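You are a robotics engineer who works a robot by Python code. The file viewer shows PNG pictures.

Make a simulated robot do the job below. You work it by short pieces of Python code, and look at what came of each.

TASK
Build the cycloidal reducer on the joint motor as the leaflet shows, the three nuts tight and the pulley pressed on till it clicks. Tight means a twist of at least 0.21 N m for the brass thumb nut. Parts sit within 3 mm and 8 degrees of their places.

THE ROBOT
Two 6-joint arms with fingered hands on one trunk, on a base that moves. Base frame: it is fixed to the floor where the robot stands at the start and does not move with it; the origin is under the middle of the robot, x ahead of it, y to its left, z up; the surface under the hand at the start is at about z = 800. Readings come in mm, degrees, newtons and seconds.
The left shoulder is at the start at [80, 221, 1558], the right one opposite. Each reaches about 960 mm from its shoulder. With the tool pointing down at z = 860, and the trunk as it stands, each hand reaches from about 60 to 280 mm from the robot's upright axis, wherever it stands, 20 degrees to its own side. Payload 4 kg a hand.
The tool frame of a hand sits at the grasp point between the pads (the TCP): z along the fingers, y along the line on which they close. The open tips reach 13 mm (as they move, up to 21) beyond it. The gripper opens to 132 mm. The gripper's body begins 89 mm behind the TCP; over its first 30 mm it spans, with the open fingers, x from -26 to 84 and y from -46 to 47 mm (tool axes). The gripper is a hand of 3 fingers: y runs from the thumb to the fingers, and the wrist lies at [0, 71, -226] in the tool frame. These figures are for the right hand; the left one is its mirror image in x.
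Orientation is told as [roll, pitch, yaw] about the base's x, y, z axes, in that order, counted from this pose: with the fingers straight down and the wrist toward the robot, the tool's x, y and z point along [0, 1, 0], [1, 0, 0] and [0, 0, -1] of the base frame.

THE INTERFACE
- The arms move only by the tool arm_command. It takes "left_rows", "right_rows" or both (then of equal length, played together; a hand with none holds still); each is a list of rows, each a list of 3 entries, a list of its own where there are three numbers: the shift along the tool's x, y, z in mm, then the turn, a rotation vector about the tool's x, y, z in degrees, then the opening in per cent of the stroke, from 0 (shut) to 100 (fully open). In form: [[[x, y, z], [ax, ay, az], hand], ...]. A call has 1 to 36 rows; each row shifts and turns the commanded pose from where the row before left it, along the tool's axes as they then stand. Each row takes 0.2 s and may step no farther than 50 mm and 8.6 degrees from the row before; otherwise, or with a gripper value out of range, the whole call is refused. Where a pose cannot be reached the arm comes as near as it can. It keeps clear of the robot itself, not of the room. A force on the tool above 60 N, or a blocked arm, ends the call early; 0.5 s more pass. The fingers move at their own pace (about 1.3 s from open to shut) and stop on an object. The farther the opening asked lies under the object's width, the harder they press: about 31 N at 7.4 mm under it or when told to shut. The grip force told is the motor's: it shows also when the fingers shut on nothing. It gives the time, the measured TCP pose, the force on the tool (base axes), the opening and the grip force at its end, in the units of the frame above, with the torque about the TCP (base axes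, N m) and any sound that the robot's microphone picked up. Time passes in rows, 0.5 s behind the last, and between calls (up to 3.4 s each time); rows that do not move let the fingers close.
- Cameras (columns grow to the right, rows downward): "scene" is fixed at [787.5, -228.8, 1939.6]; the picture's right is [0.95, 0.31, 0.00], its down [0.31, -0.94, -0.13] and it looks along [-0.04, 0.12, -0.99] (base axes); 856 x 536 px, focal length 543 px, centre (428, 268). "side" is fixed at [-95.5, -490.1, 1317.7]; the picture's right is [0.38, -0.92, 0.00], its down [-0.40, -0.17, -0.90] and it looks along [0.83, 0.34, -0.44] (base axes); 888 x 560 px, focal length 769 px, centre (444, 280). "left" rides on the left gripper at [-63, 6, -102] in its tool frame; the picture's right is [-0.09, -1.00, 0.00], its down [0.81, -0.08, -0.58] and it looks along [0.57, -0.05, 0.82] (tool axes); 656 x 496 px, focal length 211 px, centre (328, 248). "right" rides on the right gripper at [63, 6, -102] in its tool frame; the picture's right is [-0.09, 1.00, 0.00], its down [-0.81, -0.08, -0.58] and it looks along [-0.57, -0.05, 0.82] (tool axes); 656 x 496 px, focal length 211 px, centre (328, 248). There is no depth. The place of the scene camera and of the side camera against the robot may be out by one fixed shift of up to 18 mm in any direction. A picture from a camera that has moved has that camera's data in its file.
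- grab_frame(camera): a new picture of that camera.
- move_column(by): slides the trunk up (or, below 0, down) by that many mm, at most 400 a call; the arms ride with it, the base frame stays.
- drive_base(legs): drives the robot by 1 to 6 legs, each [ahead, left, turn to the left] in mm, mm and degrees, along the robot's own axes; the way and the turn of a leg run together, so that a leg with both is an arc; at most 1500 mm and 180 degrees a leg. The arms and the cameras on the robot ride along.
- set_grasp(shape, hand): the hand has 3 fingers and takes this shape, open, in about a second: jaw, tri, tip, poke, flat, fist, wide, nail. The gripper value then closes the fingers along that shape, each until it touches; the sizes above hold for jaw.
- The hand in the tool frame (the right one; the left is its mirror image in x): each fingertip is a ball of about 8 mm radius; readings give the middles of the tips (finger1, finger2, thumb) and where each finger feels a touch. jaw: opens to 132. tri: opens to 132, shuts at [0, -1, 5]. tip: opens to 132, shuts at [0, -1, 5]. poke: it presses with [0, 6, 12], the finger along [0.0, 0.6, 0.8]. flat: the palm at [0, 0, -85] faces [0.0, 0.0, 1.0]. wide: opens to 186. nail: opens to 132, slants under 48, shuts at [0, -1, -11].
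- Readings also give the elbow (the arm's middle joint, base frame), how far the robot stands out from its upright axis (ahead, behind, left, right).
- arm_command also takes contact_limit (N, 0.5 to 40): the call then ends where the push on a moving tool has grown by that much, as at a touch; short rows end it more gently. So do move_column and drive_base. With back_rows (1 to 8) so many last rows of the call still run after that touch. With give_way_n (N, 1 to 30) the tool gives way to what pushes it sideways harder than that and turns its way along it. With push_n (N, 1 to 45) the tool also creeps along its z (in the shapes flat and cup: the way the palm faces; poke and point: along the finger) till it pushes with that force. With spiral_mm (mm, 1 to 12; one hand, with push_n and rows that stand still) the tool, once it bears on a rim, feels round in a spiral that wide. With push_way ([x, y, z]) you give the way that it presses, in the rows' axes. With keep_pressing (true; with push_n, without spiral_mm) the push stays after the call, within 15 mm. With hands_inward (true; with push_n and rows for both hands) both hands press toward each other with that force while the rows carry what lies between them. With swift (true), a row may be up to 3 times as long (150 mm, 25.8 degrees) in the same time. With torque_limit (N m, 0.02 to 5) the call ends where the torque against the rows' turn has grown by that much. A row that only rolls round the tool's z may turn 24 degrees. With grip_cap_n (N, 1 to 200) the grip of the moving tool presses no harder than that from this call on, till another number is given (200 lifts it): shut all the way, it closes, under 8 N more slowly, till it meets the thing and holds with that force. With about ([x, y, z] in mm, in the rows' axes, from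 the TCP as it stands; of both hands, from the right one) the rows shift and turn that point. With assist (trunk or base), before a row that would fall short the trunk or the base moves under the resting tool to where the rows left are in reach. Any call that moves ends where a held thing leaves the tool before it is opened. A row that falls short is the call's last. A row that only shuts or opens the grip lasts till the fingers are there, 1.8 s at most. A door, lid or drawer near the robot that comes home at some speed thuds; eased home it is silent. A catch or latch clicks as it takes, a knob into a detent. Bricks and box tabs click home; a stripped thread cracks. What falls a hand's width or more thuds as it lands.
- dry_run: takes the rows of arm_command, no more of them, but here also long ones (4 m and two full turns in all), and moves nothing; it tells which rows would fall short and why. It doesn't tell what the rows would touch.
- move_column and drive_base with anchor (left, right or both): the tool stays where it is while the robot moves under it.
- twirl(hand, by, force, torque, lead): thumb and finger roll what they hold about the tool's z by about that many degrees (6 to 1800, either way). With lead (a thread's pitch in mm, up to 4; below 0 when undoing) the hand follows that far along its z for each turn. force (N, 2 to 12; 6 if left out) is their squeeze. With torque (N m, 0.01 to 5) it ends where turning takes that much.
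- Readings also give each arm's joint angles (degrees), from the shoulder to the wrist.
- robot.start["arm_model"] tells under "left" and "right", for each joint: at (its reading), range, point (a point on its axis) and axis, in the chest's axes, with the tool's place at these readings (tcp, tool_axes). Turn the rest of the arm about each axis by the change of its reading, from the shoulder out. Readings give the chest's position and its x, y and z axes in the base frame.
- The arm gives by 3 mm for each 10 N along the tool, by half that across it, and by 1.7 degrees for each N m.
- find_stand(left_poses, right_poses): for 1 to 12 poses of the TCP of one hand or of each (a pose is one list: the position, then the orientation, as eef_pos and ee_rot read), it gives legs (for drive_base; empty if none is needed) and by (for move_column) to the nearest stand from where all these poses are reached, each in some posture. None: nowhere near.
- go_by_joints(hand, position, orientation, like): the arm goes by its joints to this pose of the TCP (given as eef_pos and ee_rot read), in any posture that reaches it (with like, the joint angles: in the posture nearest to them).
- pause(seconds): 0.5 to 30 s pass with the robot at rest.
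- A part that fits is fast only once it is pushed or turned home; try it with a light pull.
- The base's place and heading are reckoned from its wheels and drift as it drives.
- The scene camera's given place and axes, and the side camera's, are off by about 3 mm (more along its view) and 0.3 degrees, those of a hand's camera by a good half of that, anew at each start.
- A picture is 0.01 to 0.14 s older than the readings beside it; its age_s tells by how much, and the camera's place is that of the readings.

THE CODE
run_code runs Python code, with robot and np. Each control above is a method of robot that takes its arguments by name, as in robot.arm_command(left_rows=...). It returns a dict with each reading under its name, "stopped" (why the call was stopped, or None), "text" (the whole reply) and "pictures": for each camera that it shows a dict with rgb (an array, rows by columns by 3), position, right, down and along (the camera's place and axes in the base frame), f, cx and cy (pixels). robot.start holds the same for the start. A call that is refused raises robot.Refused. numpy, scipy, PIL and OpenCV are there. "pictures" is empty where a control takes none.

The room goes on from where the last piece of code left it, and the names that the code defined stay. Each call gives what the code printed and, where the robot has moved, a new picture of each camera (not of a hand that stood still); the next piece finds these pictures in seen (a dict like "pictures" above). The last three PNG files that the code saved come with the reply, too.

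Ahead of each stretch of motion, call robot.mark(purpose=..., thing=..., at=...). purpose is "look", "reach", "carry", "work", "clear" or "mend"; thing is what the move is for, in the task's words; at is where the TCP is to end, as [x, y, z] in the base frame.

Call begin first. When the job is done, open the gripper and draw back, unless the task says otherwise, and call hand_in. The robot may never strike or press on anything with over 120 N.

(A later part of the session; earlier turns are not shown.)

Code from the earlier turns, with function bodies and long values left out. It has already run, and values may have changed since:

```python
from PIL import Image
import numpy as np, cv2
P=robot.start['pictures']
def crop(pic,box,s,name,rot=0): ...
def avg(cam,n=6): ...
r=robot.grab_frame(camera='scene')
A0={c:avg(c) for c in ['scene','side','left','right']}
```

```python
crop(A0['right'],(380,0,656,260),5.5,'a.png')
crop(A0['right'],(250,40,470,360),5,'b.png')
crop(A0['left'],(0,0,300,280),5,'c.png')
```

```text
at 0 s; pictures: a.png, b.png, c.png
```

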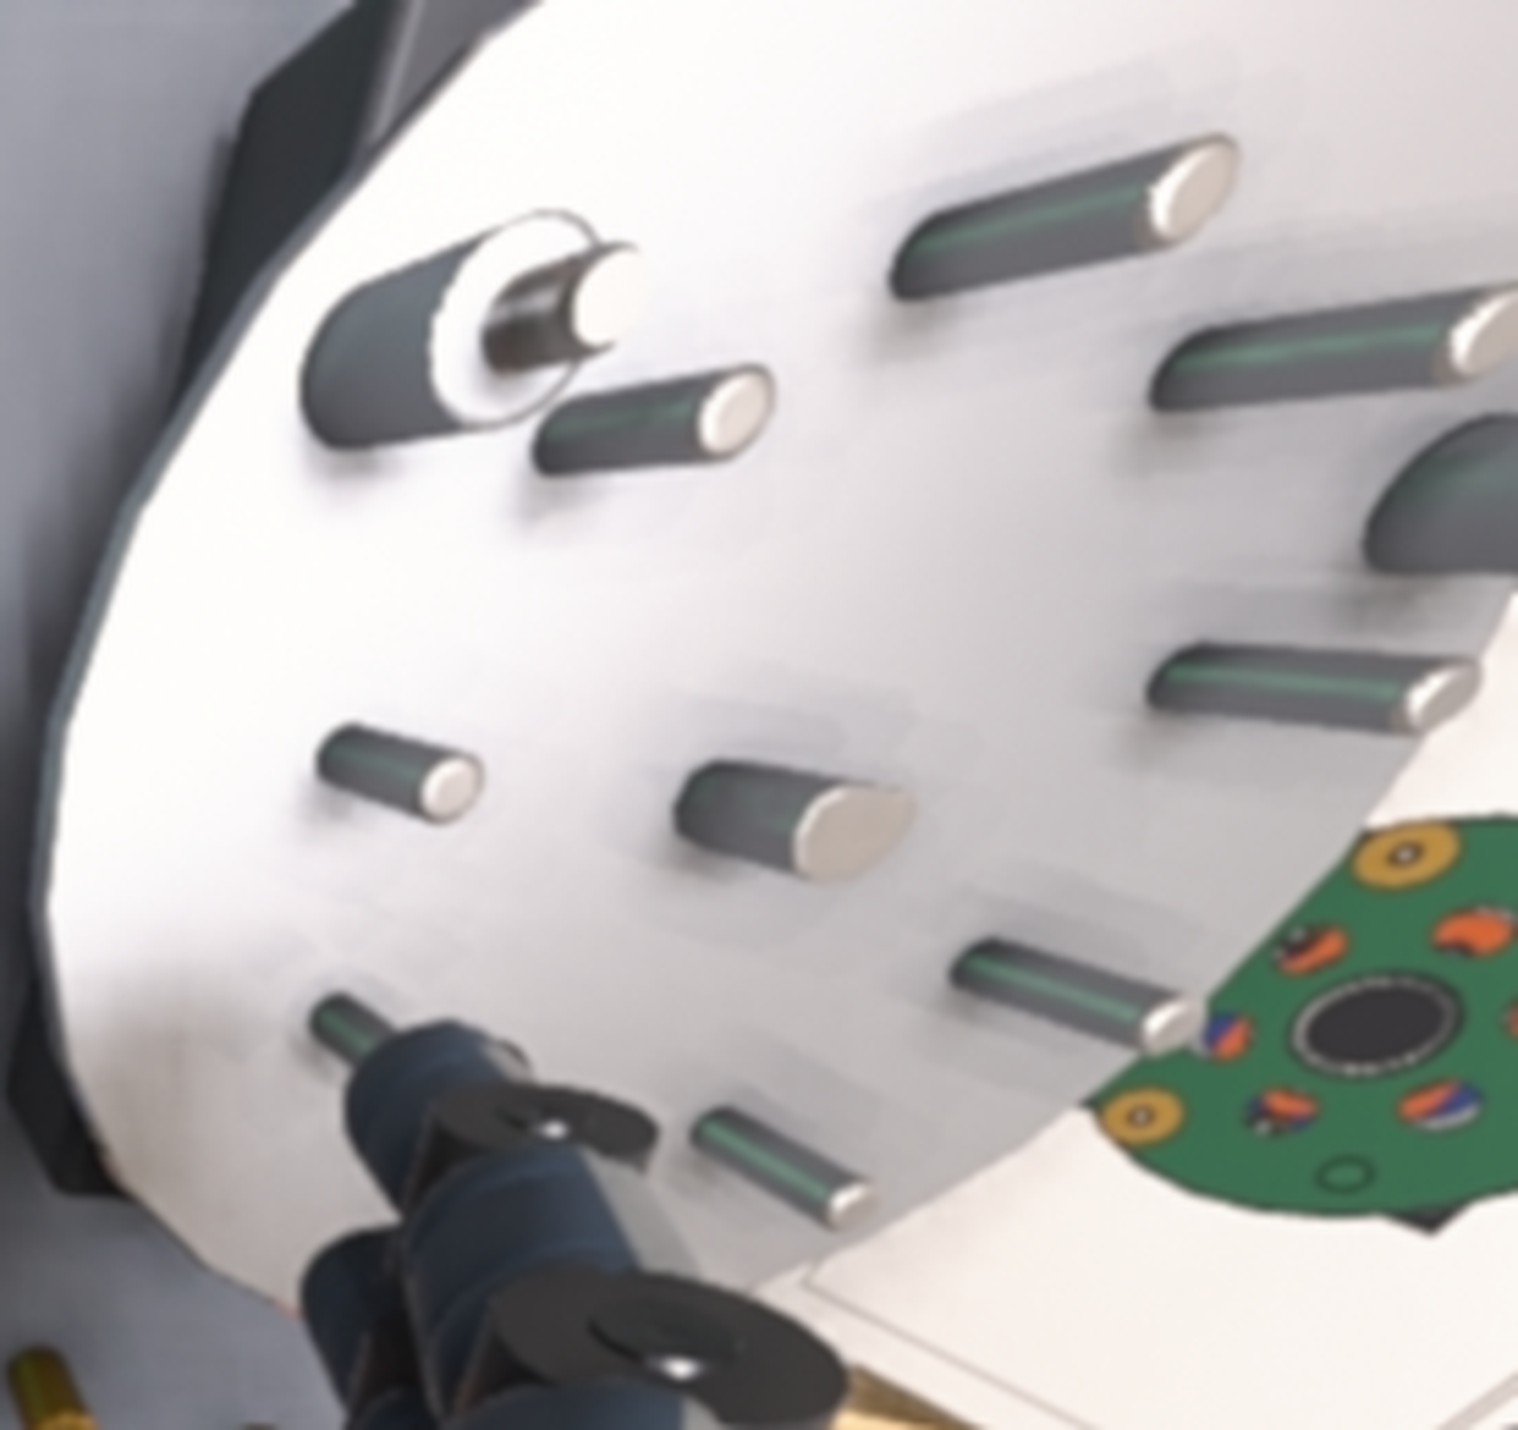

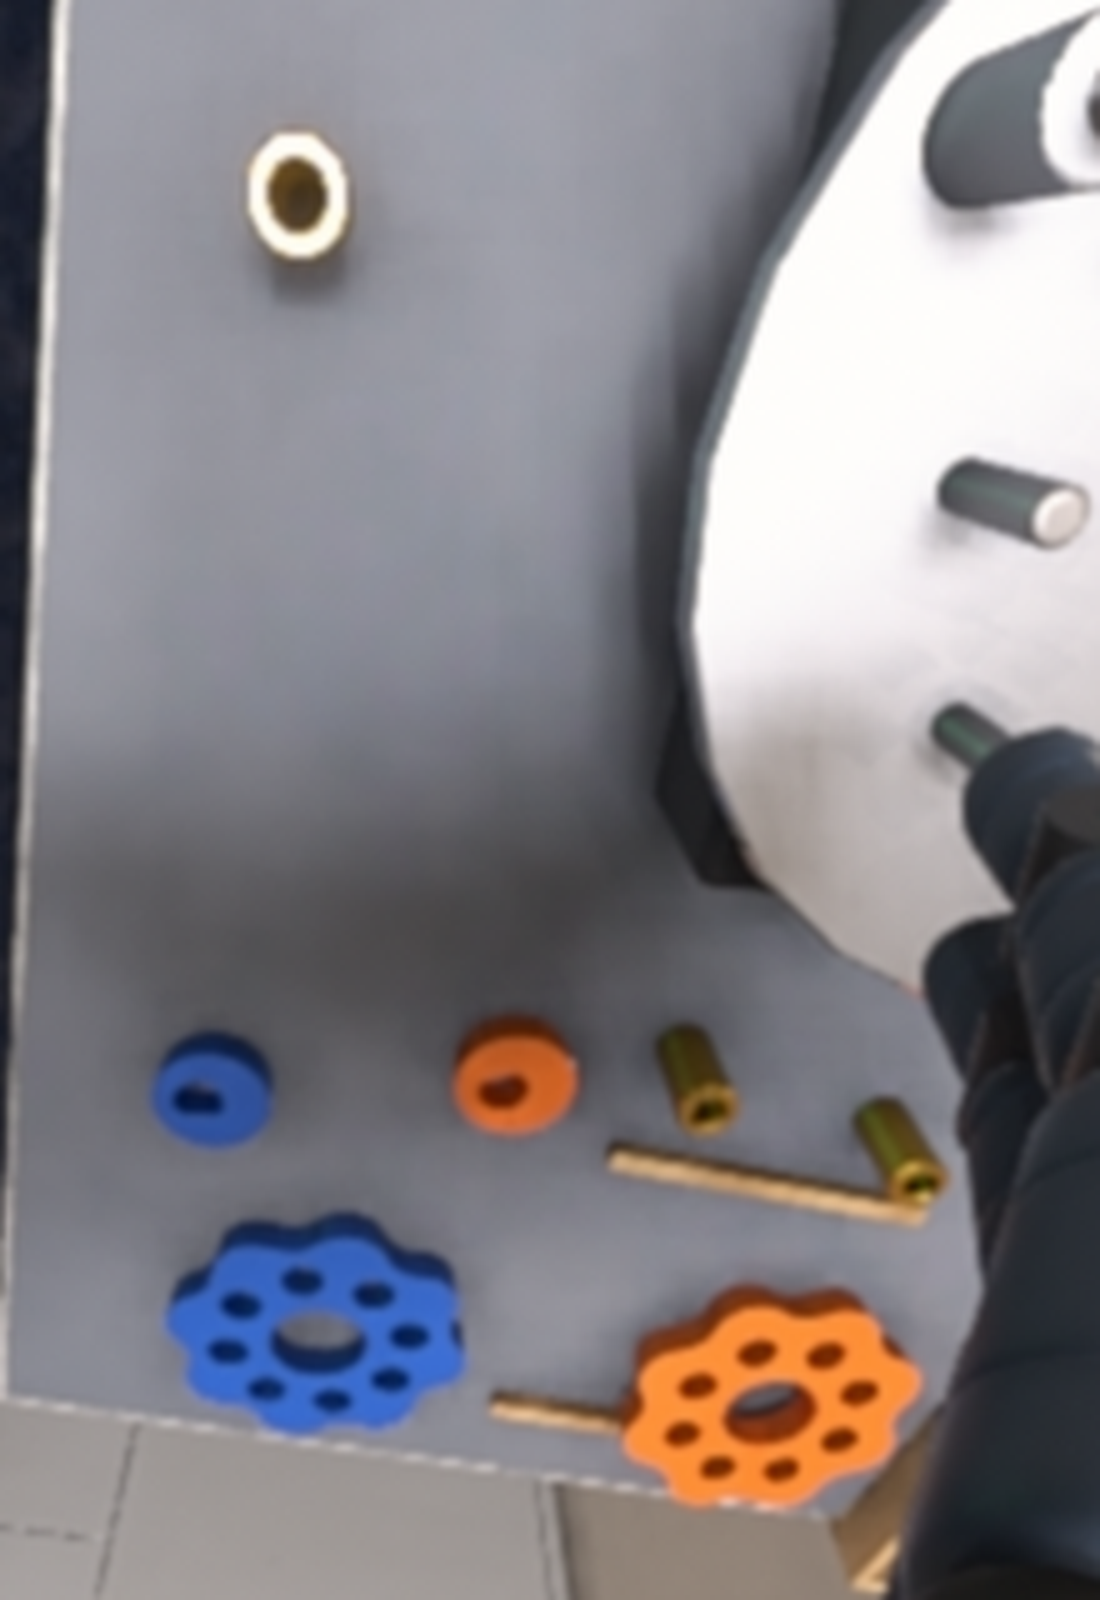

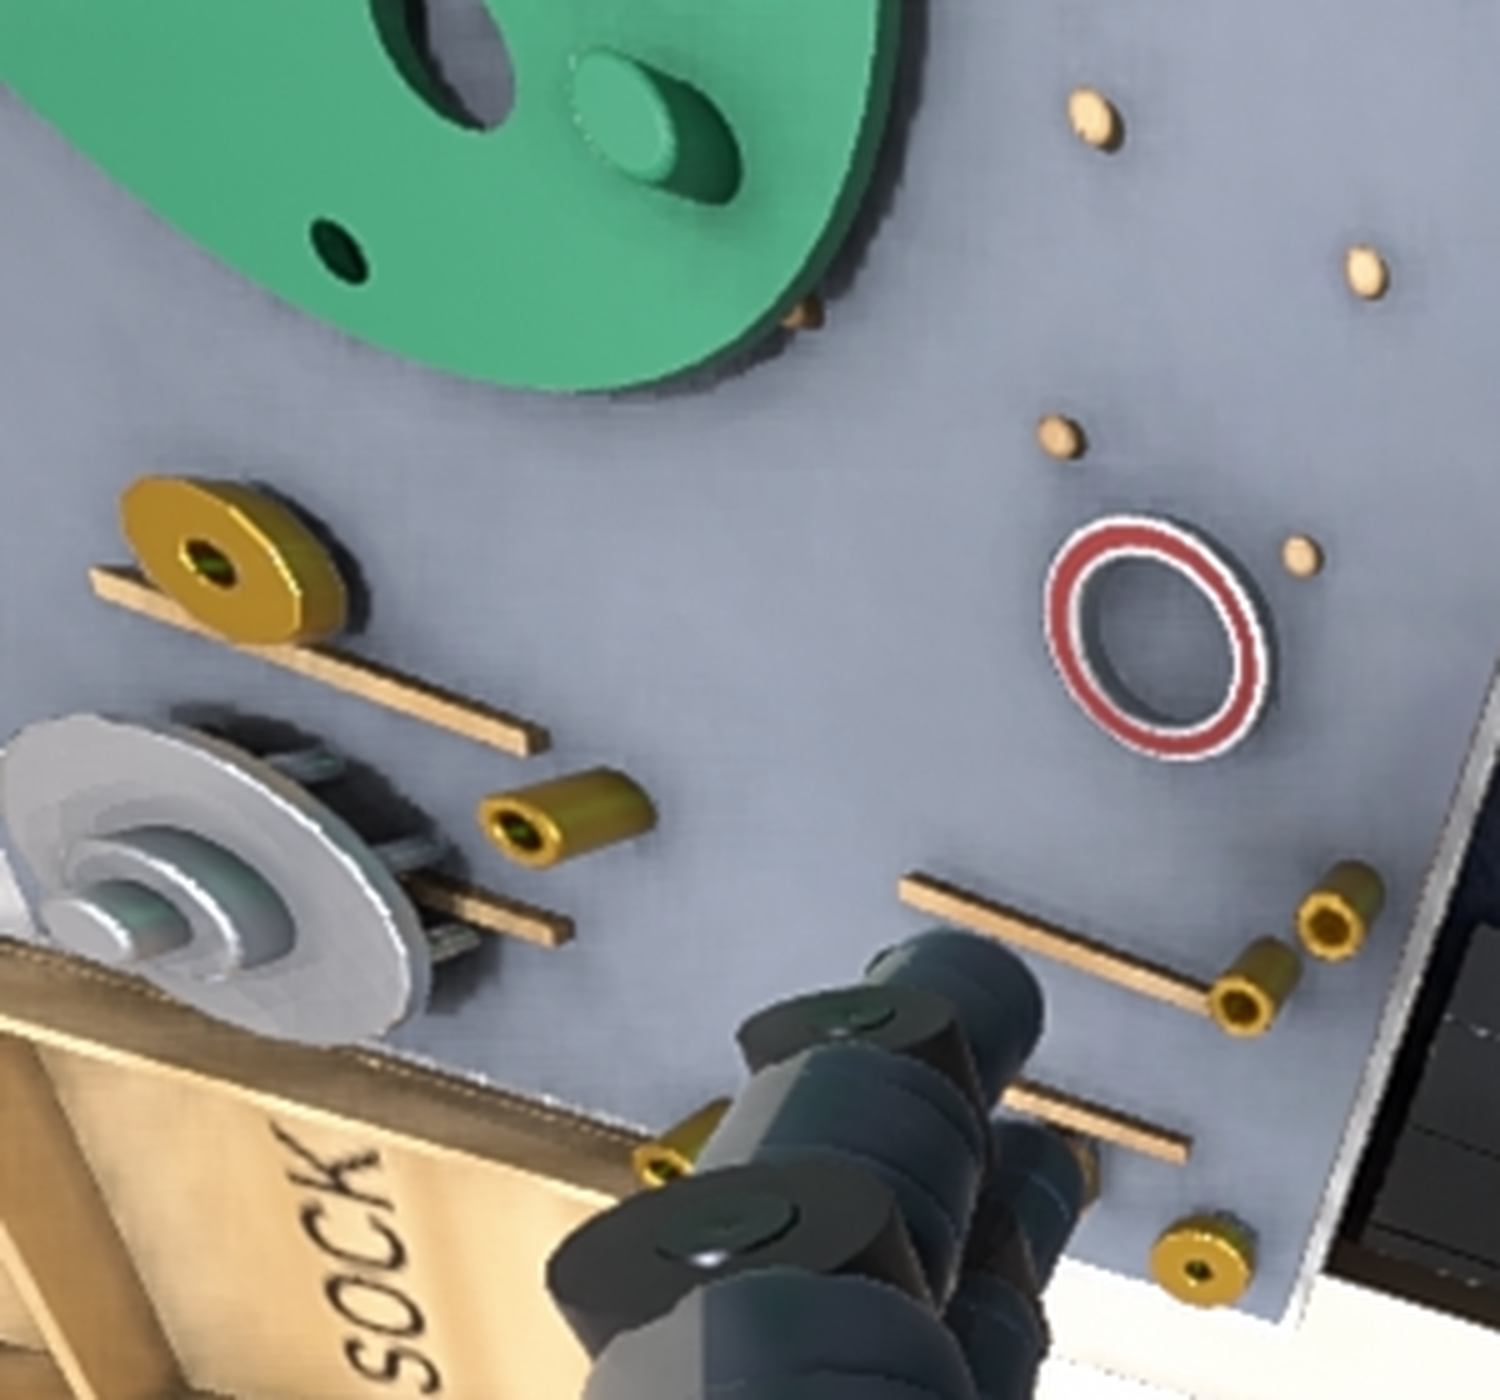

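```python
from scipy.optimize import least_squares
from scipy.spatial.transform import Rotation as Rot
np.set_printoptions(precision=1,suppress=True,linewidth=160)
def cp(box,s,d): return {k:(box[0]+u/s,box[1]+v/s) for k,(u,v) in d.items()}
obs={}
obs['scene']={**cp((400,30),5,dict(nA=(504,132),nB=(583,216),nC=(790,611),R1=(312,329),R2=(379,297),R3=(661,267),R4=(790,273),R5=(715,465),R6=(546,1205),brg=(356,489),p1=(270,513),p2=(365,581),p3=(201,604),p4=(295,672),p5=(129,697),p6=(225,765),car=(929,456),k1=(462,680),k2=(704,860),k3=(429,975),h1=(638,698),h2=(340,821),h3=(605,1019),cov=(528,846),pul=(410,1164))),
 **cp((240,240),5.5,dict(R7=(591,149),R8=(626,711),R9=(752,843),bc=(299,595),oc=(510,671),bd=(245,883),od=(592,1135),q0=(874,265),q1=(979,264),q2=(1065,327),q3=(1086,437),q4=(1040,535),q5=(936,572),q6=(832,537),q7=(776,443),q8=(793,338),s0=(816,224),s1=(1155,410),s2=(821,616)))}
obs['side']={**cp((100,170),4.5,dict(nA=(165,318),nB=(308,289),nC=(849,216),R1=(329,392),R2=(321,355),R3=(417,221),R4=(478,174),R5=(667,209),R6=(1480,318),brg=(541,424),p1=(530,484),p2=(659,435),p3=(622,531),p4=(751,479),p5=(719,580),p6=(849,525),car=(736,80),k1=(832,345),k2=(1107,249),k3=(1186,376),h1=(898,300),h2=(964,444),h3=(1265,338),cov=(1044,360),pul=(1410,421))),
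 **cp((380,230),4,dict(R7=(59,483),R8=(761,484),R9=(907,411),bc=(630,783),oc=(720,620),bd=(1044,847),od=(1291,565),q8=(326,203),q7=(448,213),q6=(554,187),q5=(590,142),q4=(546,93),q2=(335,72),s2=(646,150),sh=(418,157)))}
obs['left']=cp((0,0),5,dict(nA=(1198,1271),nC=(210,563),R1=(1329,926),R2=(1240,1006),R3=(665,1166),R5=(519,830),p1=(1300,555),p2=(1057,436),p3=(1365,271),p4=(1092,117),car=(88,928),k1=(622,117),h1=(339,251)))
obs['right']={**cp((380,0),5.5,dict(q0=(737,410),q1=(1194,188),q2=(1490,330),q3=(1443,695),q4=(1173,1022),q5=(852,1203),q8=(452,786),s0=(610,295),sh=(853,832))),
 **cp((250,40),5,dict(R7=(298,194),R8=(708,1110),R9=(919,1184),bc=(212,1098),oc=(516,1084),bd=(318,1342),od=(770,1412)))}
def camR(p):
    M=np.array([p['right'],p['down'],p['along']],float)
    u,s,vt=np.linalg.svd(M); return u@vt
def proj(p,X):
    X=np.asarray(X,float); c=(X-p['position'])@camR(p).T
    return np.stack([p['cx']+p['f']*c[...,0]/c[...,2],p['cy']+p['f']*c[...,1]/c[...,2]],-1)
def ray(p,uv):
    uv=np.asarray(uv,float)
    d=np.stack([(uv[...,0]-p['cx'])/p['f'],(uv[...,1]-p['cy'])/p['f'],np.ones(uv.shape[:-1])],-1)@camR(p)
    return d/np.linalg.norm(d,axis=-1,keepdims=True)
def onz(p,uv,z):
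    d=ray(p,uv); t=(z-p['position'][2])/d[...,2]
    return p['position']+d*t[...,None]
def tri(ps,uvs):
    A=np.zeros((3,3));b=np.zeros(3)
    for p,uv in zip(ps,uvs):
        d=ray(p,uv);M=np.eye(3)-np.outer(d,d);A+=M;b+=M@p['position']
    return np.linalg.solve(A,b)
def adj(p,dt,dr):
    # dt in base axes, dr rotvec (deg) in base axes
    q=dict(p); R=Rot.from_rotvec(np.radians(dr)).as_matrix(); M=camR(p)@R.T
    q['position']=p['position']+dt; q['right'],q['down'],q['along']=M
    return q
cams=['scene','side','left','right']
names=sorted({k for c in cams for k in obs[c] if sum(k in obs[d] for d in cams)>=2})
X0=np.array([tri([A0[c] for c in cams if n in obs[c]],[obs[c][n] for c in cams if n in obs[c]]) for n in names])
def mk(x):
    sh=x[24:27]
    return {c:adj(A0[c],x[6*i:6*i+3]+(sh if i<2 else 0),x[6*i+3:6*i+6]) for i,c in enumerate(cams)}
def res(x,ret=False):
    C=mk(x); X=x[27:].reshape(-1,3); r=[]; lab=[]
    for c in cams:
        idx=[i for i,n in enumerate(names) if n in obs[c]]
        e=(proj(C[c],X[idx])-np.array([obs[c][names[i]] for i in idx]))
        r+=list((e/0.35).ravel()); lab+=[(c,names[i],e[j]) for j,i in enumerate(idx)]
    for i in range(4):
        r+=list(x[6*i:6*i+3]/(3 if i<2 else 1.5)); r+=list(x[6*i+3:6*i+6]/(0.3 if i<2 else 0.17))
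    r+=list(x[24:27]/10)
    for grp in [['R%d'%i for i in range(1,10)],['p%d'%i for i in range(1,7)],['q%d'%i for i in range(9)],['nA','nB','nC'],['bc','oc','bd','od']]:
        z=X[[names.index(n) for n in grp],2]; r+=list((z-z.mean())/0.3)
    return lab if ret else np.array(r)
s=least_squares(res,np.r_[np.zeros(27),X0.ravel()],loss='soft_l1')
print(np.round(s.x[:24].reshape(4,6),2).tolist(),s.x[24:27])
PT=dict(zip(names,s.x[27:].reshape(-1,3)))
for n in names: print(n,PT[n])
for l in res(s.x,True):
    if np.linalg.norm(l[2])>0.7: print(l)
C0=mk(s.x); x_ba0=s.x.copy()
```

```text
[[0.18, 2.37, -0.57, -0.29, -0.07, -0.48], [0.02, -1.77, -0.1, -0.0, 0.19, -0.06], [0.08, 0.12, -0.68, -0.04, 0.1, -0.01], [-0.13, -0.21, 0.92, -0.16, 0.18, 0.03]] [  2.3   4.  -11. ]
R1 [707.1 273.2 840.1]
R2 [730.2 295.5 840.1]
R3 [846.3 348.9 840.1]
R4 [891.9 358.  840. ]
R5 [885.2 267.6 840.1]
R6 [906.6 -50.4 840.1]
R7 [ 593.2 -142.8  840.1]
R8 [ 670.3 -331.   840. ]
R9 [ 728.  -361.5  840. ]
bc [ 541.4 -329.8  822.3]
bd [ 556.4 -433.1  822. ]
brg [744.6 220.2 822.1]
car [965.6 289.5 861.6]
cov [858.7  94.6 819.7]
h1 [884.1 169.1 820.6]
h2 [780.8  79.6 824.1]
h3 [910.3  34.7 817.1]
k1 [812.1 148.5 837.9]
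k2 [928.6 107.3 833.1]
k3 [834.7  25.8 835.2]
nA [758.5 390.1 826.7]
nB [801.3 363.9 826.6]
nC [934.2 222.2 826.7]
oc [ 623.6 -332.2  822.3]
od [ 706.8 -477.9  823.1]
p1 [712.7 200.9 817.4]
p2 [759.9 184.8 817.4]
p3 [696.4 153.9 817.3]
p4 [743.5 137.9 817.3]
p5 [680.  106.  817.3]
p6 [727.4  90.  817.3]
pul [850.4 -49.1 825. ]
q0 [ 709.6 -155.3  895.6]
q1 [ 744.8 -142.7  895.7]
q2 [ 779.6 -155.8  895.7]
q3 [ 798.6 -188.6  895.7]
q4 [ 792.1 -225.4  895.6]
q5 [ 762.6 -249.2  895.6]
q6 [ 725.4 -248.6  895.7]
q7 [ 696.8 -224.2  895.6]
q8 [ 690.5 -187.9  895.5]
s0 [ 687.  -146.2  907.6]
s2 [ 731.  -275.1  910.6]
sh [ 744.9 -199.   889.3]
('scene', 'R3', array([ 3.8, -0.7]))
('scene', 'od', array([1. , 0.1]))
('scene', 's0', array([ 0.1, -1.3]))
('side', 'R3', array([ 0.2, -1.2]))
('side', 'k1', array([ 0.2, -1.6]))
('side', 'od', array([0.1, 2.4]))
('side', 'q2', array([-0.1,  0.8]))
('side', 'sh', array([ 0.9, -0.5]))
('left', 'R3', array([32.4, -1.8]))
('right', 'od', array([-0.1, -1.5]))
at 0 s; pictures: none, as the robot has not moved
```

```python
obs['left']['R4']=obs['left'].pop('R3')
def res(x,ret=False):
    C=mk(x); X=x[27:].reshape(-1,3); r=[]; lab=[]
    for c in cams:
        idx=[i for i,n in enumerate(names) if n in obs[c]]
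        e=(proj(C[c],X[idx])-np.array([obs[c][names[i]] for i in idx]))
        r+=list((e/0.3).ravel()); lab+=[(c,names[i],e[j]) for j,i in enumerate(idx)]
    for i in range(4):
        r+=list(x[6*i:6*i+3]/(3 if i<2 else 1.5)); r+=list(x[6*i+3:6*i+6]/(0.3 if i<2 else 0.17))
    r+=list(x[24:27]/10)
    for grp in [['R%d'%i for i in range(1,10)],['p%d'%i for i in range(1,7)],['q%d'%i for i in range(9)],['nA','nB','nC'],['bc','oc','bd']]:
        z=X[[names.index(n) for n in grp],2]; r+=list((z-z.mean())/0.3)
    return lab if ret else np.array(r)
s=least_squares(res,s.x,loss='soft_l1')
print(np.round(s.x[:24].reshape(4,6),2).tolist(),s.x[24:27])
PT=dict(zip(names,s.x[27:].reshape(-1,3)))
for n in names: print(n,PT[n])
for l in res(s.x,True):
    if np.linalg.norm(l[2])>0.7: print(l)
C0=mk(s.x); x_ba0=s.x.copy()
def ortho(p,c,z,half,sc=8,grid=10):
    # top view: picture up = +x, picture left = +y
    n=int(2*half*sc); t=(np.arange(n)+0.5)/sc-half
    Y=c[1]-t[None,:]+0*t[:,None]; X=c[0]-t[:,None]+0*t[None,:]
    uv=proj(p,np.stack([X,Y,np.full_like(X,z)],-1))-0.5
    im=cv2.remap(p['rgb'],uv[...,0].astype(np.float32),uv[...,1].astype(np.float32),cv2.INTER_CUBIC)
    im=np.ascontiguousarray(im)
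    if grid:
        for g in np.arange(np.ceil((c[0]-half)/grid)*grid,c[0]+half,grid):
            r=int((c[0]+half-g)*sc); cv2.line(im,(0,r),(8,r),(255,0,0),1); cv2.putText(im,'%d'%g,(10,r+4),0,0.38,(255,0,0),1)
        for g in np.arange(np.ceil((c[1]-half)/grid)*grid,c[1]+half,grid):
            r=int((c[1]+half-g)*sc); cv2.line(im,(r,0),(r,8),(255,0,0),1); cv2.putText(im,'%d'%g,(r-14,20),0,0.38,(255,0,0),1)
    return im
def save(im,name): Image.fromarray(im).save(name)
save(ortho(C0['right'],(744,-197),895.6,80,8),'a.png')
save(np.vstack([np.hstack([ortho(C0[c],PT[n],822.2,22,12) for c in ['scene','side','right']]) for n in ['bc','oc']]),'b.png')
save(np.vstack([np.hstack([ortho(C0[c],PT[n],PT[n][2],60,4.5) for c in ['scene','side','right']]) for n in ['bd','od']]),'c.png')
```

```text
[[0.6, 3.48, -0.23, -0.4, -0.08, -0.46], [-0.42, -2.43, -0.44, -0.06, 0.13, -0.05], [0.09, -0.4, -0.42, 0.04, 0.11, 0.02], [-0.13, 0.3, 0.62, -0.33, 0.08, -0.0]] [  2.    4.7 -10.8]
R1 [707.1 273.2 840. ]
R2 [730.2 295.4 840.1]
R3 [839.7 344.2 840.2]
R4 [891.7 357.  839.9]
R5 [885.3 267.6 840.1]
R6 [906.9 -50.5 840. ]
R7 [ 593.5 -143.   840. ]
R8 [ 670.6 -331.4  840. ]
R9 [ 728.4 -361.9  840.1]
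bc [ 541.6 -330.2  822.1]
bd [ 556.6 -433.6  821.9]
brg [744.7 220.1 821.7]
car [965.7 289.4 861.7]
cov [858.8  94.4 819.6]
h1 [884.4 169.  820.5]
h2 [781.   79.5 823.9]
h3 [910.5  34.6 817.1]
k1 [812.3 148.4 837.9]
k2 [928.7 107.2 833. ]
k3 [834.9  25.6 835.1]
nA [758.6 390.1 826.6]
nB [801.2 363.6 826.3]
nC [934.5 222.2 826.5]
oc [ 623.9 -332.6  822. ]
od [ 705.9 -477.8  827.2]
p1 [712.8 200.7 817.1]
p2 [760.  184.7 817.1]
p3 [696.5 153.8 816.9]
p4 [743.7 137.7 817. ]
p5 [680.1 105.8 817. ]
p6 [727.6  89.8 817. ]
pul [850.7 -49.3 825. ]
q0 [ 709.8 -155.4  895.6]
q1 [ 745.  -142.7  895.7]
q2 [ 779.9 -155.9  895.7]
q3 [ 798.9 -188.7  895.7]
q4 [ 792.5 -225.6  895.6]
q5 [ 762.9 -249.3  895.6]
q6 [ 725.7 -248.8  895.7]
q7 [ 697.1 -224.4  895.6]
q8 [ 690.7 -187.9  895.5]
s0 [ 687.1 -146.2  907.6]
s2 [ 731.3 -275.3  910.7]
sh [ 745.3 -199.1  889.2]
('scene', 'R4', array([-0.2,  0.7]))
('scene', 's0', array([ 0.1, -1.3]))
('side', 'k1', array([ 0.2, -1.7]))
('side', 'q2', array([-0.1,  0.8]))
('side', 'sh', array([ 0.9, -0.5]))
at 0 s; pictures: a.png, b.png, c.png
```

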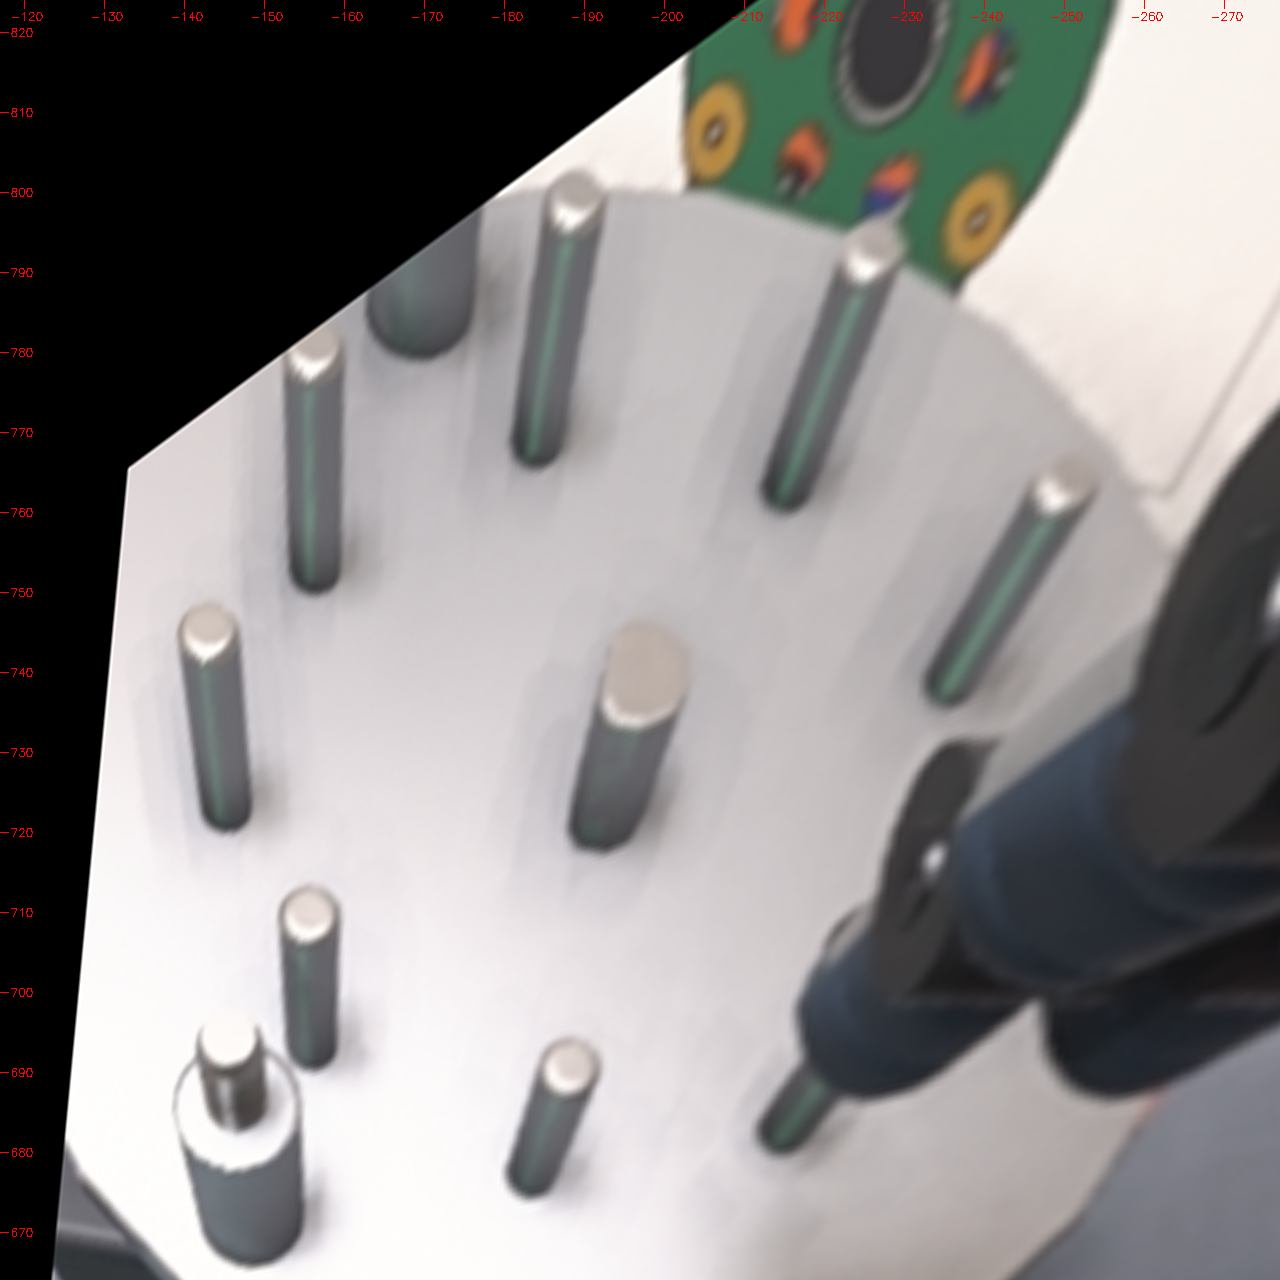

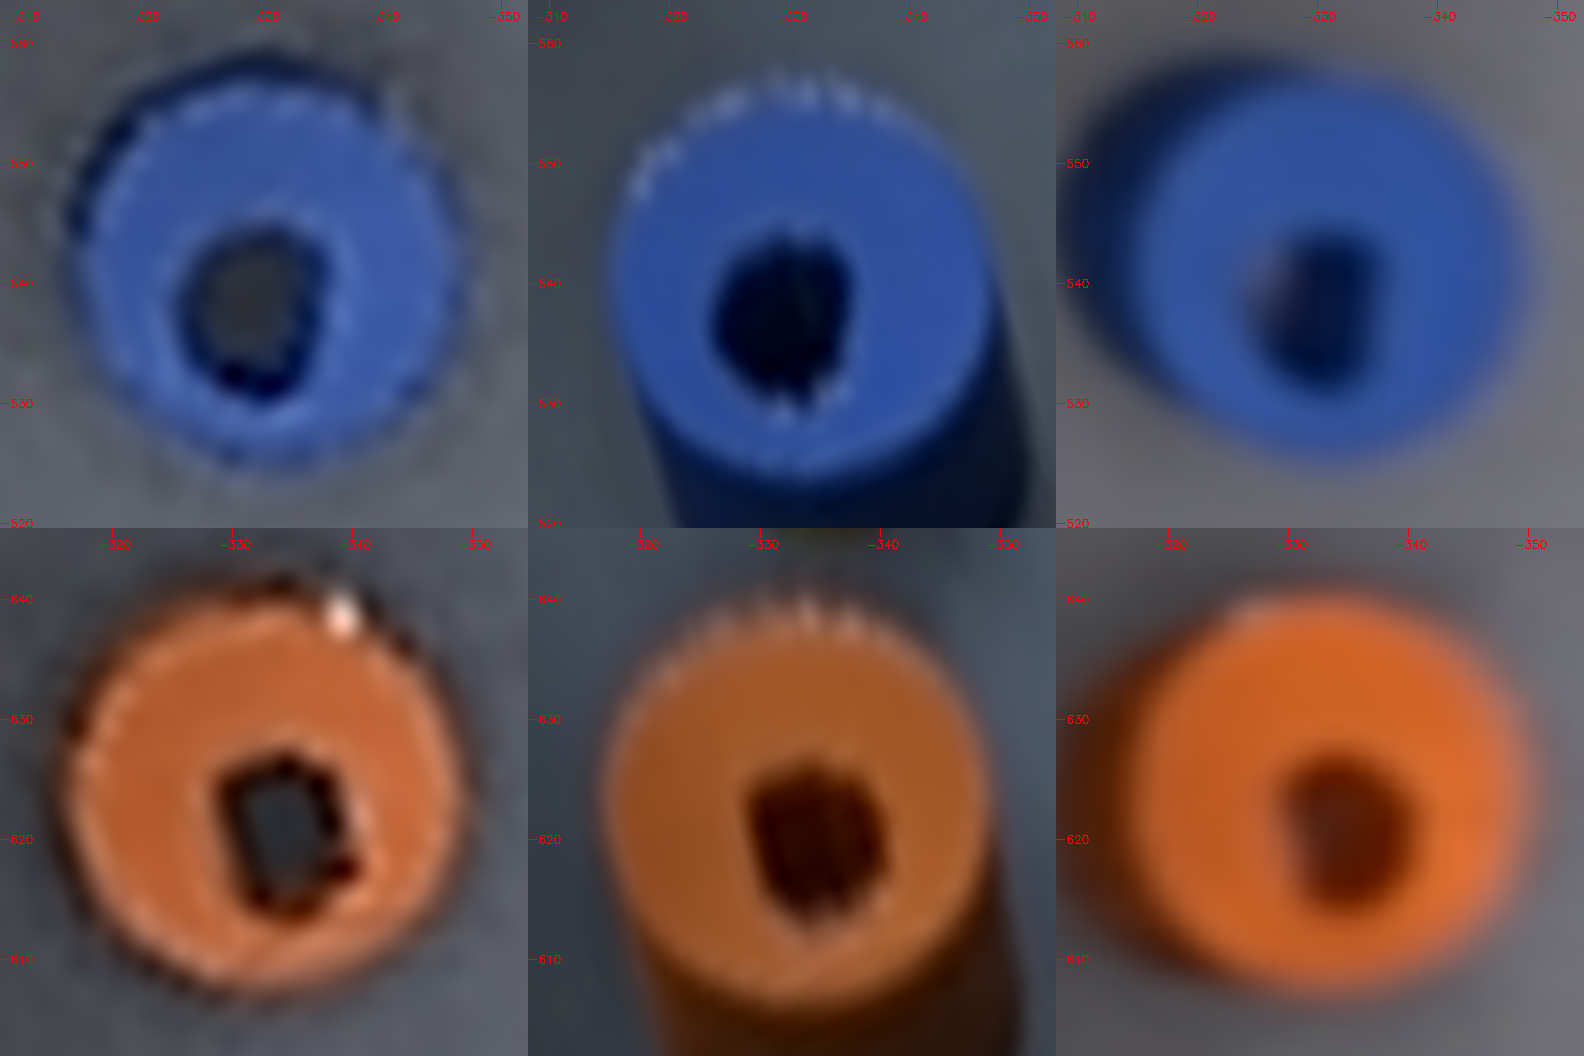

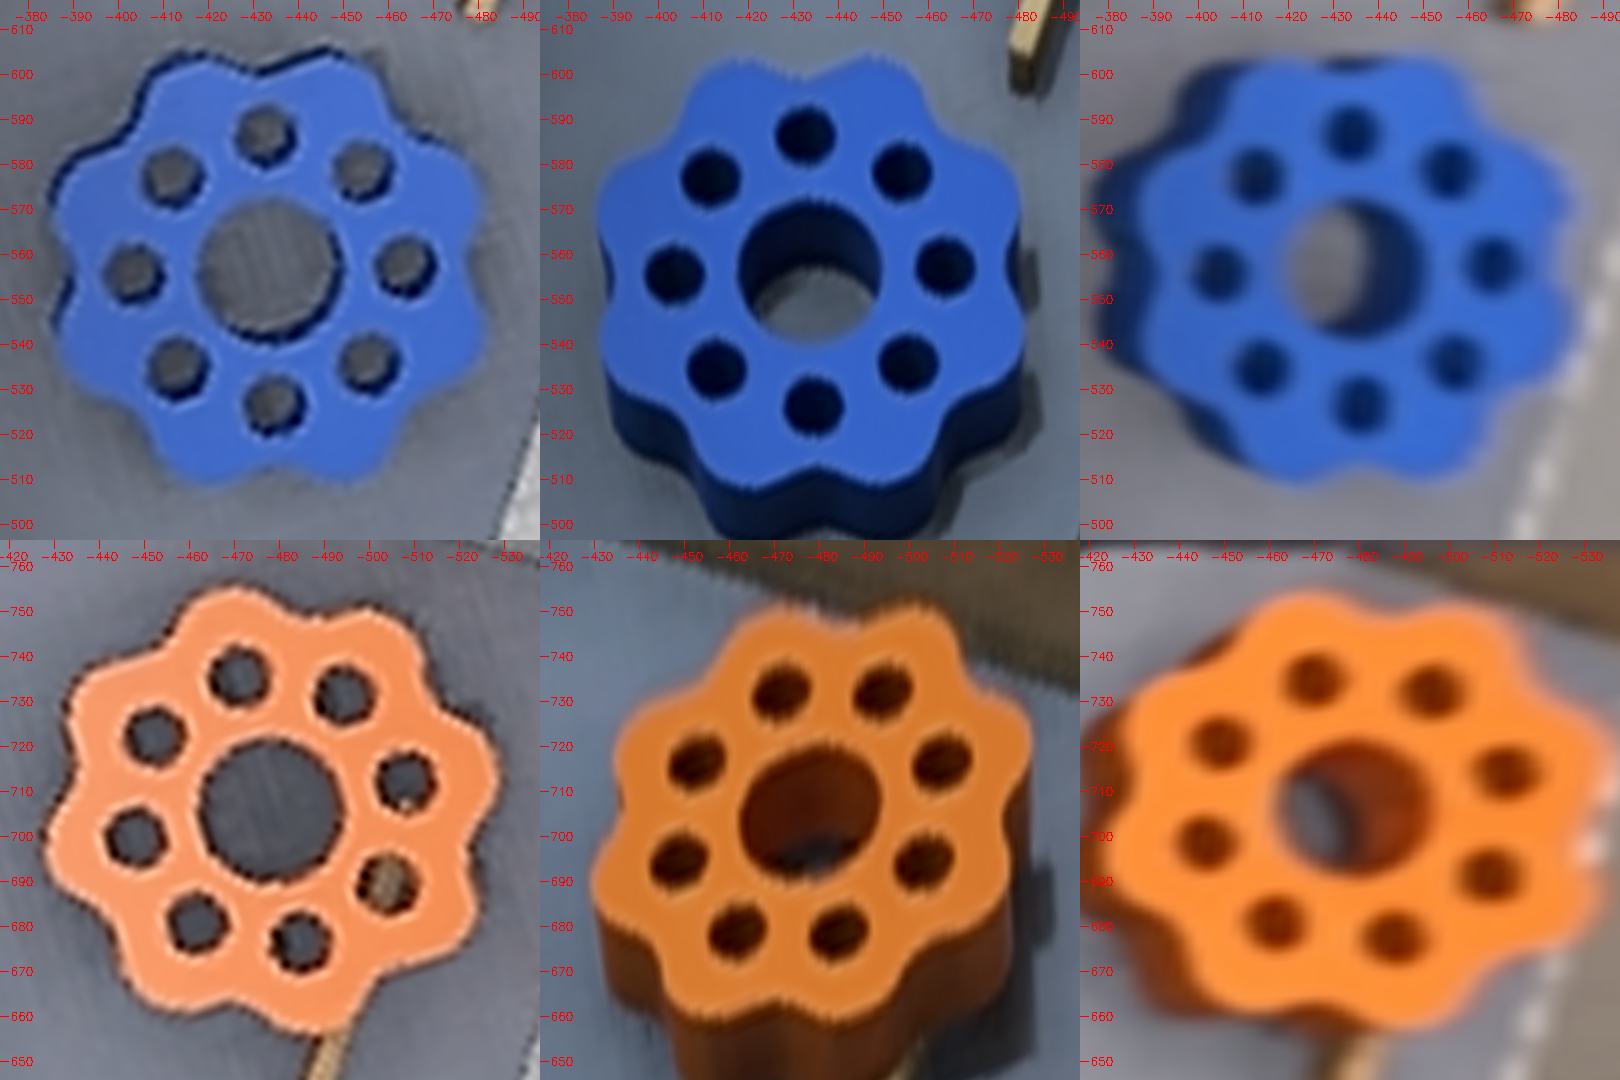

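```python
import time
AM=robot.start['arm_model']
R0=np.array([[0,1,0],[1,0,0],[0,0,-1.]]).T  # columns: tool axes in base
def rpy2R(rpy): return Rot.from_euler('xyz',rpy,degrees=True).as_matrix()@R0
def R2rpy(R): return Rot.from_matrix(R@R0.T).as_euler('xyz',degrees=True)
JI=[0,1,3,4,5,6]
def rotm(a,t):
    K=np.array([[0,-a[2],a[1]],[a[2],0,-a[0]],[-a[1],a[0],0]]); return np.eye(3)+np.sin(t)*K+(1-np.cos(t))*K@K
MOD={}
for h in ['left','right']:
    m=AM[h]; ax=np.array(m['axis'])[JI]; ax/=np.linalg.norm(ax,axis=1)[:,None]
    T=np.array(m['tool_axes']).T; u,_,vt=np.linalg.svd(T)
    MOD[h]=dict(at=np.array(m['at'])[JI],ax=ax,pt=np.array(m['point'])[JI],tcp=np.array(m['tcp']),T=u@vt,rng=np.array(m['range'])[JI])
def fk(h,q,jac=False):
    m=MOD[h]; R=np.eye(3); t=np.zeros(3); A=[];Pp=[]
    for i in range(6):
        A.append(R@m['ax'][i]); Pp.append(R@m['pt'][i]+t)
        Ri=rotm(m['ax'][i],np.radians(q[i]-m['at'][i]))
        t=t+R@(m['pt'][i]-Ri@m['pt'][i]); R=R@Ri
    p=R@m['tcp']+t; Rt=R@m['T']
    if jac:
        A=np.array(A);Pp=np.array(Pp)
        return p,Rt,np.vstack([np.cross(A,p-Pp).T,A.T*200]),Pp
    return p,Rt
def ik(h,p,R,q0=None,it=60):
    m=MOD[h]; q=np.array(m['at'] if q0 is None else q0,float)
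    for k in range(it):
        pp,RR,J,_=fk(h,q,True)
        e=np.r_[p-pp,200*Rot.from_matrix(R@RR.T).as_rotvec()]
        if np.linalg.norm(e)<0.02: break
        dq=np.degrees(J.T@np.linalg.solve(J@J.T+25*np.eye(6),e))
        dq*=min(1,15/np.abs(dq).max()); q=q+dq
    return q,np.linalg.norm(e)
def margin(h,q):
    r=MOD[h]['rng']; return np.minimum(q-r[:,0],r[:,1]-q).min()
def reach(h,p,yaw,chest=(5.4,0,1558.5),head=0,q0=None):
    Rz=Rot.from_euler('z',head,degrees=True).as_matrix()
    q,e=ik(h,Rz.T@(np.array(p)-np.array(chest)),Rz.T@rpy2R([0,0,yaw]),q0)
    return q,e,(margin(h,q) if e<0.5 else -99)
tg={'right':[(745,-197,890),(745,-197,960),(593,-143,835),(728,-362,835),(541,-330,820),(556,-433,820),(706,-478,825),(907,-50,835),(850,-49,822)],
    'left':[(745,-197,890),(745,-197,960),(707,273,835),(892,357,835),(965,289,850),(758,390,824),(934,222,824),(859,94,825)]}
yaws=np.arange(-120,121,15)
print('yaws',yaws)
for cx,cz in [(5,1400),(5,1250),(150,1400),(150,1250),(150,1150)]:
    print('chest',cx,cz)
    for h in tg:
        for p in tg[h]:
            out={}
            for sg in (1,-1):
                q=None
                for y in sorted([y for y in yaws if y*sg>=0],key=abs):
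                    q1,e,mg=reach(h,p,y,(cx,0,cz),q0=q)
                    if e<0.5:q=q1
                    out[y]=mg
            print(h[0],p,' '.join('%3d'%out[y] if out[y]>0 else '  .' for y in yaws))
```

```text
yaws [-120 -105  -90  -75  -60  -45  -30  -15    0   15   30   45   60   75   90  105  120]
chest 5 1400
r (745, -197, 890)  42  31   .   .   .   .   .   .   .   .   .   .   .   .   .  26  39
r (745, -197, 960)  32  26  20  17   .   .   .   .   .   .   .   .   .   .  19  24  31
r (593, -143, 835)  38  29  21  12   5   .   .   .   .   .   .   .   .   4  11  19  28
r (728, -362, 835)   .   .   .   .   .   .   .   .   .   .   .   .   .   .   .  16  33
r (541, -330, 820)  24  16   7   0   .   .   .   .   .   .   .   .   6  14  22  31  40
r (556, -433, 820)  21  13   6   0   .   .   .   .   .   .   1   8  15  23  31  40  37
r (706, -478, 825)   .   .   .   .   .   .   .   .   .   .   .   .   .   .   .   .  25
r (907, -50, 835)   .   .   .   .   .   .   .   .   .   .   .   .   .   .   .   .   .
r (850, -49, 822)   .   .   .   .   .   .   .   .   .   .   .   .   .   .   .   .   .
l (745, -197, 890)   .   .   .   .   .   .   .   .   .   .   .   .   .   .   .   .   .
l (745, -197, 960)   .   .   .   .   .   .   .   .   .   .   .   .   .   .   .   .   .
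l (707, 273, 835)   .   .   .   .   .   .   .   .   .   .   .   .   .   .   .   .   .
l (892, 357, 835)   .   .   .   .   .   .   .   .   .   .   .   .   .   .   .   .   .
l (965, 289, 850)   .   .   .   .   .   .   .   .   .   .   .   .   .   .   .   .   .
l (758, 390, 824)   .   .   .   .   .   .   .   .   .   .   .   .   .   .   .   .   .
l (934, 222, 824)   .   .   .   .   .   .   .   .   .   .   .   .   .   .   .   .   .
l (859, 94, 825)   .   .   .   .   .   .   .   .   .   .   .   .   .   .   .   .   .
chest 5 1250
r (745, -197, 890)  23  17  10   5   1   .   .   .   .   .   .   .   2   3   9  15  22
r (745, -197, 960)  17  11   4   .   .   .   .   .   .   .   .   .   .   .   3   9  15
r (593, -143, 835)  18  11   3   .   .   .   .   .   .   .   .   .   .   .   .   2  10
r (728, -362, 835)  23  16  11   .   .   .   .   .   .   .   .   .  11  14  20  27  33
r (541, -330, 820)   6   .   .   .   .   .   .   .   .   .   .   .   .   .   4  12  19
r (556, -433, 820)   4   .   .   .   .   .   .   .   .   .   .   .   .   5  13  20  26
r (706, -478, 825)  23  19   .   .   .   .   .   .   .   .   .   .  18  22  28  35  33
r (907, -50, 835)   .   .   .   .   .   .   .   .   .   .   .   .   .   .   .   .   .
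r (850, -49, 822)   .   .   .   .   .   .   .   .   .   .   .   .   .   .   .   .   .
l (745, -197, 890)   .   .   .   .   .   .   .   .   .   .   .   .   .   .   .   .   .
l (745, -197, 960)   .   .   .   .   .   .   .   .   .   .   .   .   .   .   .   .   .
l (707, 273, 835)  26  19  12   5   .   .   .   .   .   .   .   .   .   1   7  14  22
l (892, 357, 835)   .   .   .   .   .   .   .   .   .   .   .   .   .   .   .   .   .
l (965, 289, 850)   .   .   .   .   .   .   .   .   .   .   .   .   .   .   .   .   .
l (758, 390, 824)   .   .   .   .   .   .   .   .   .   .   .   .   .   .   .   .  27
l (934, 222, 824)   .   .   .   .   .   .   .   .   .   .   .   .   .   .   .   .   .
l (859, 94, 825)   .   .   .   .   .   .   .   .   .   .   .   .   .   .   .   .   .
chest 150 1400
r (745, -197, 890)  27  19  11   3   .   .   .   .   .   .   .   .   .   0   8  16  24
r (745, -197, 960)  18  11   3   .   .   .   .   .   .   .   .   .   .   .   0   8  16
r (593, -143, 835)  35  25  16   7   .   .   .   .   .   .   .   .   .   .   1  10  20
r (728, -362, 835)  24  16   8   1   .   .   .   .   .   .   .   2   9  16  25  33  41
r (541, -330, 820)  16   7   .   .   .   .   .   .   .   .   .   .   3  12  21  31  33
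r (556, -433, 820)   9   1   .   .   .   .   .   .   .   .   .   4  12  22  31  40  27
r (706, -478, 825)  20  13   7   2   .   .   .   .   .   1   5  11  19  27  35  43  32
r (907, -50, 835)   .   .   .   .   .   .   .   .   .   .   .   .   .   .   .   .   .
r (850, -49, 822)  39  30   .   .   .   .   .   .   .   .   .   .   .   .   .   .   .
l (745, -197, 890)   .   .   .   .   .   .   .   .   .   .   .   .  17  35  45  38  20
l (745, -197, 960)  18   .   .   .   .   .   .   .   .   .   .  18  23  29  35  32  16
l (707, 273, 835)  34  26  17   9   1   .   .   .   .   .   .   .   .   2  10  18  27
l (892, 357, 835)   .   .   .   .   .   .   .   .   .   .   .   .   .   .   .   .   .
l (965, 289, 850)   .   .   .   .   .   .   .   .   .   .   .   .   .   .   .   .   .
l (758, 390, 824)  44  39  30  22  15   9   5   4   4   7   6   4   5   8  13  20  28
l (934, 222, 824)   .   .   .   .   .   .   .   .   .   .   .   .   .   .   .   .   .
l (859, 94, 825)   1   .   .   .   .   .   .   .   .   .   .   .   .   .   .   .   .
chest 150 1250
r (745, -197, 890)   9   2   .   .   .   .   .   .   .   .   .   .   .   .   .   0   7
r (745, -197, 960)   1   .   .   .   .   .   .   .   .   .   .   .   .   .   .   .   .
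r (593, -143, 835)  13   5   .   .   .   .   .   .   .   .   .   .   .   .   .   .   0
r (728, -362, 835)   6   .   .   .   .   .   .   .   .   .   .   .   .   .   7  15  21
r (541, -330, 820)   .   .   .   .   .   .   .   .   .   .   .   .   .   .   2  10  13
r (556, -433, 820)   .   .   .   .   .   .   .   .   .   .   .   .   .   3  11  18  18
r (706, -478, 825)   3   .   .   .   .   .   .   .   .   .   .   .   1   9  16  23  23
r (907, -50, 835)  41  35  23   .   .   .   .   .   .   .   .   .   .   .   .   .  26
r (850, -49, 822)  34  28  21  14   8   6   .   .   .   .   .   .   .   6   8  14  21
l (745, -197, 890)   6   2   .   .   .   .   .   .   .   .   3   7  14  20  26  27  13
l (745, -197, 960)   0   .   .   .   .   .   .   .   .   .   .   1   7  14  19  24  11
l (707, 273, 835)  15   7   0   .   .   .   .   .   .   .   .   .   .   .   .   1   9
l (892, 357, 835)  36  30  24  20   .   .   .   .   .   .   .   .   .   .   .  21  26
l (965, 289, 850)   .   .   .   .   .   .   .   .   .   .   .   .   .   .   .   .   .
l (758, 390, 824)  26  20  12   4   .   .   .   .   .   .   .   .   .   .   .   2   9
l (934, 222, 824)  33   .   .   .   .   .   .   .   .   .   .   .   .   .   .   .   .
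l (859, 94, 825)  22  15   9   5   .   .   .   .   .   .   .   4   6  12  18  25  32
chest 150 1150
r (745, -197, 890)   .   .   .   .   .   .   .   .   .   .   .   .   .   .   .   .   .
r (745, -197, 960)   .   .   .   .   .   .   .   .   .   .   .   .   .   .   .   .   .
r (593, -143, 835)   .   .   .   .   .   .   .   .   .   .   .   .   .   .   .   .   .
r (728, -362, 835)   .   .   .   .   .   .   .   .   .   .   .   .   .   .   .   3   9
r (541, -330, 820)   .   .   .   .   .   .   .   .   .   .   .   .   .   .   .   .   0
r (556, -433, 820)   .   .   .   .   .   .   .   .   .   .   .   .   .   .   .   2   6
r (706, -478, 825)   .   .   .   .   .   .   .   .   .   .   .   .   .   .   5  11  15
r (907, -50, 835)  29  24  18  15   .   .   .   .   .   .   .   .   .   .   .  15  19
r (850, -49, 822)  23  17  11   4   .   .   .   .   .   .   .   .   .   .   .   4  10
l (745, -197, 890)   .   .   .   .   .   .   .   .   .   .   .   .   5  11  17  21  10
l (745, -197, 960)   .   .   .   .   .   .   .   .   .   .   .   .   1   6  11  15   8
l (707, 273, 835)   3   .   .   .   .   .   .   .   .   .   .   .   .   .   .   .   .
l (892, 357, 835)  25  19  13   7   3   .   .   .   .   .   .   .   .   6   .   .   .
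l (965, 289, 850)  30   .   .   .   .   .   .   .   .   .   .   .   .   .   .   .  10
l (758, 390, 824)  14   9   2   .   .   .   .   .   .   .   .   .   .   .   .   .   0
l (934, 222, 824)  26  21  15   .   .   .   .   .   .   .   .   .   .   .  14  21  26
l (859, 94, 825)   .   .   .   .   .   .   .   .   .   .   .   .   .   2   8  15  21
at 0 s; pictures: none, as the robot has not moved
```

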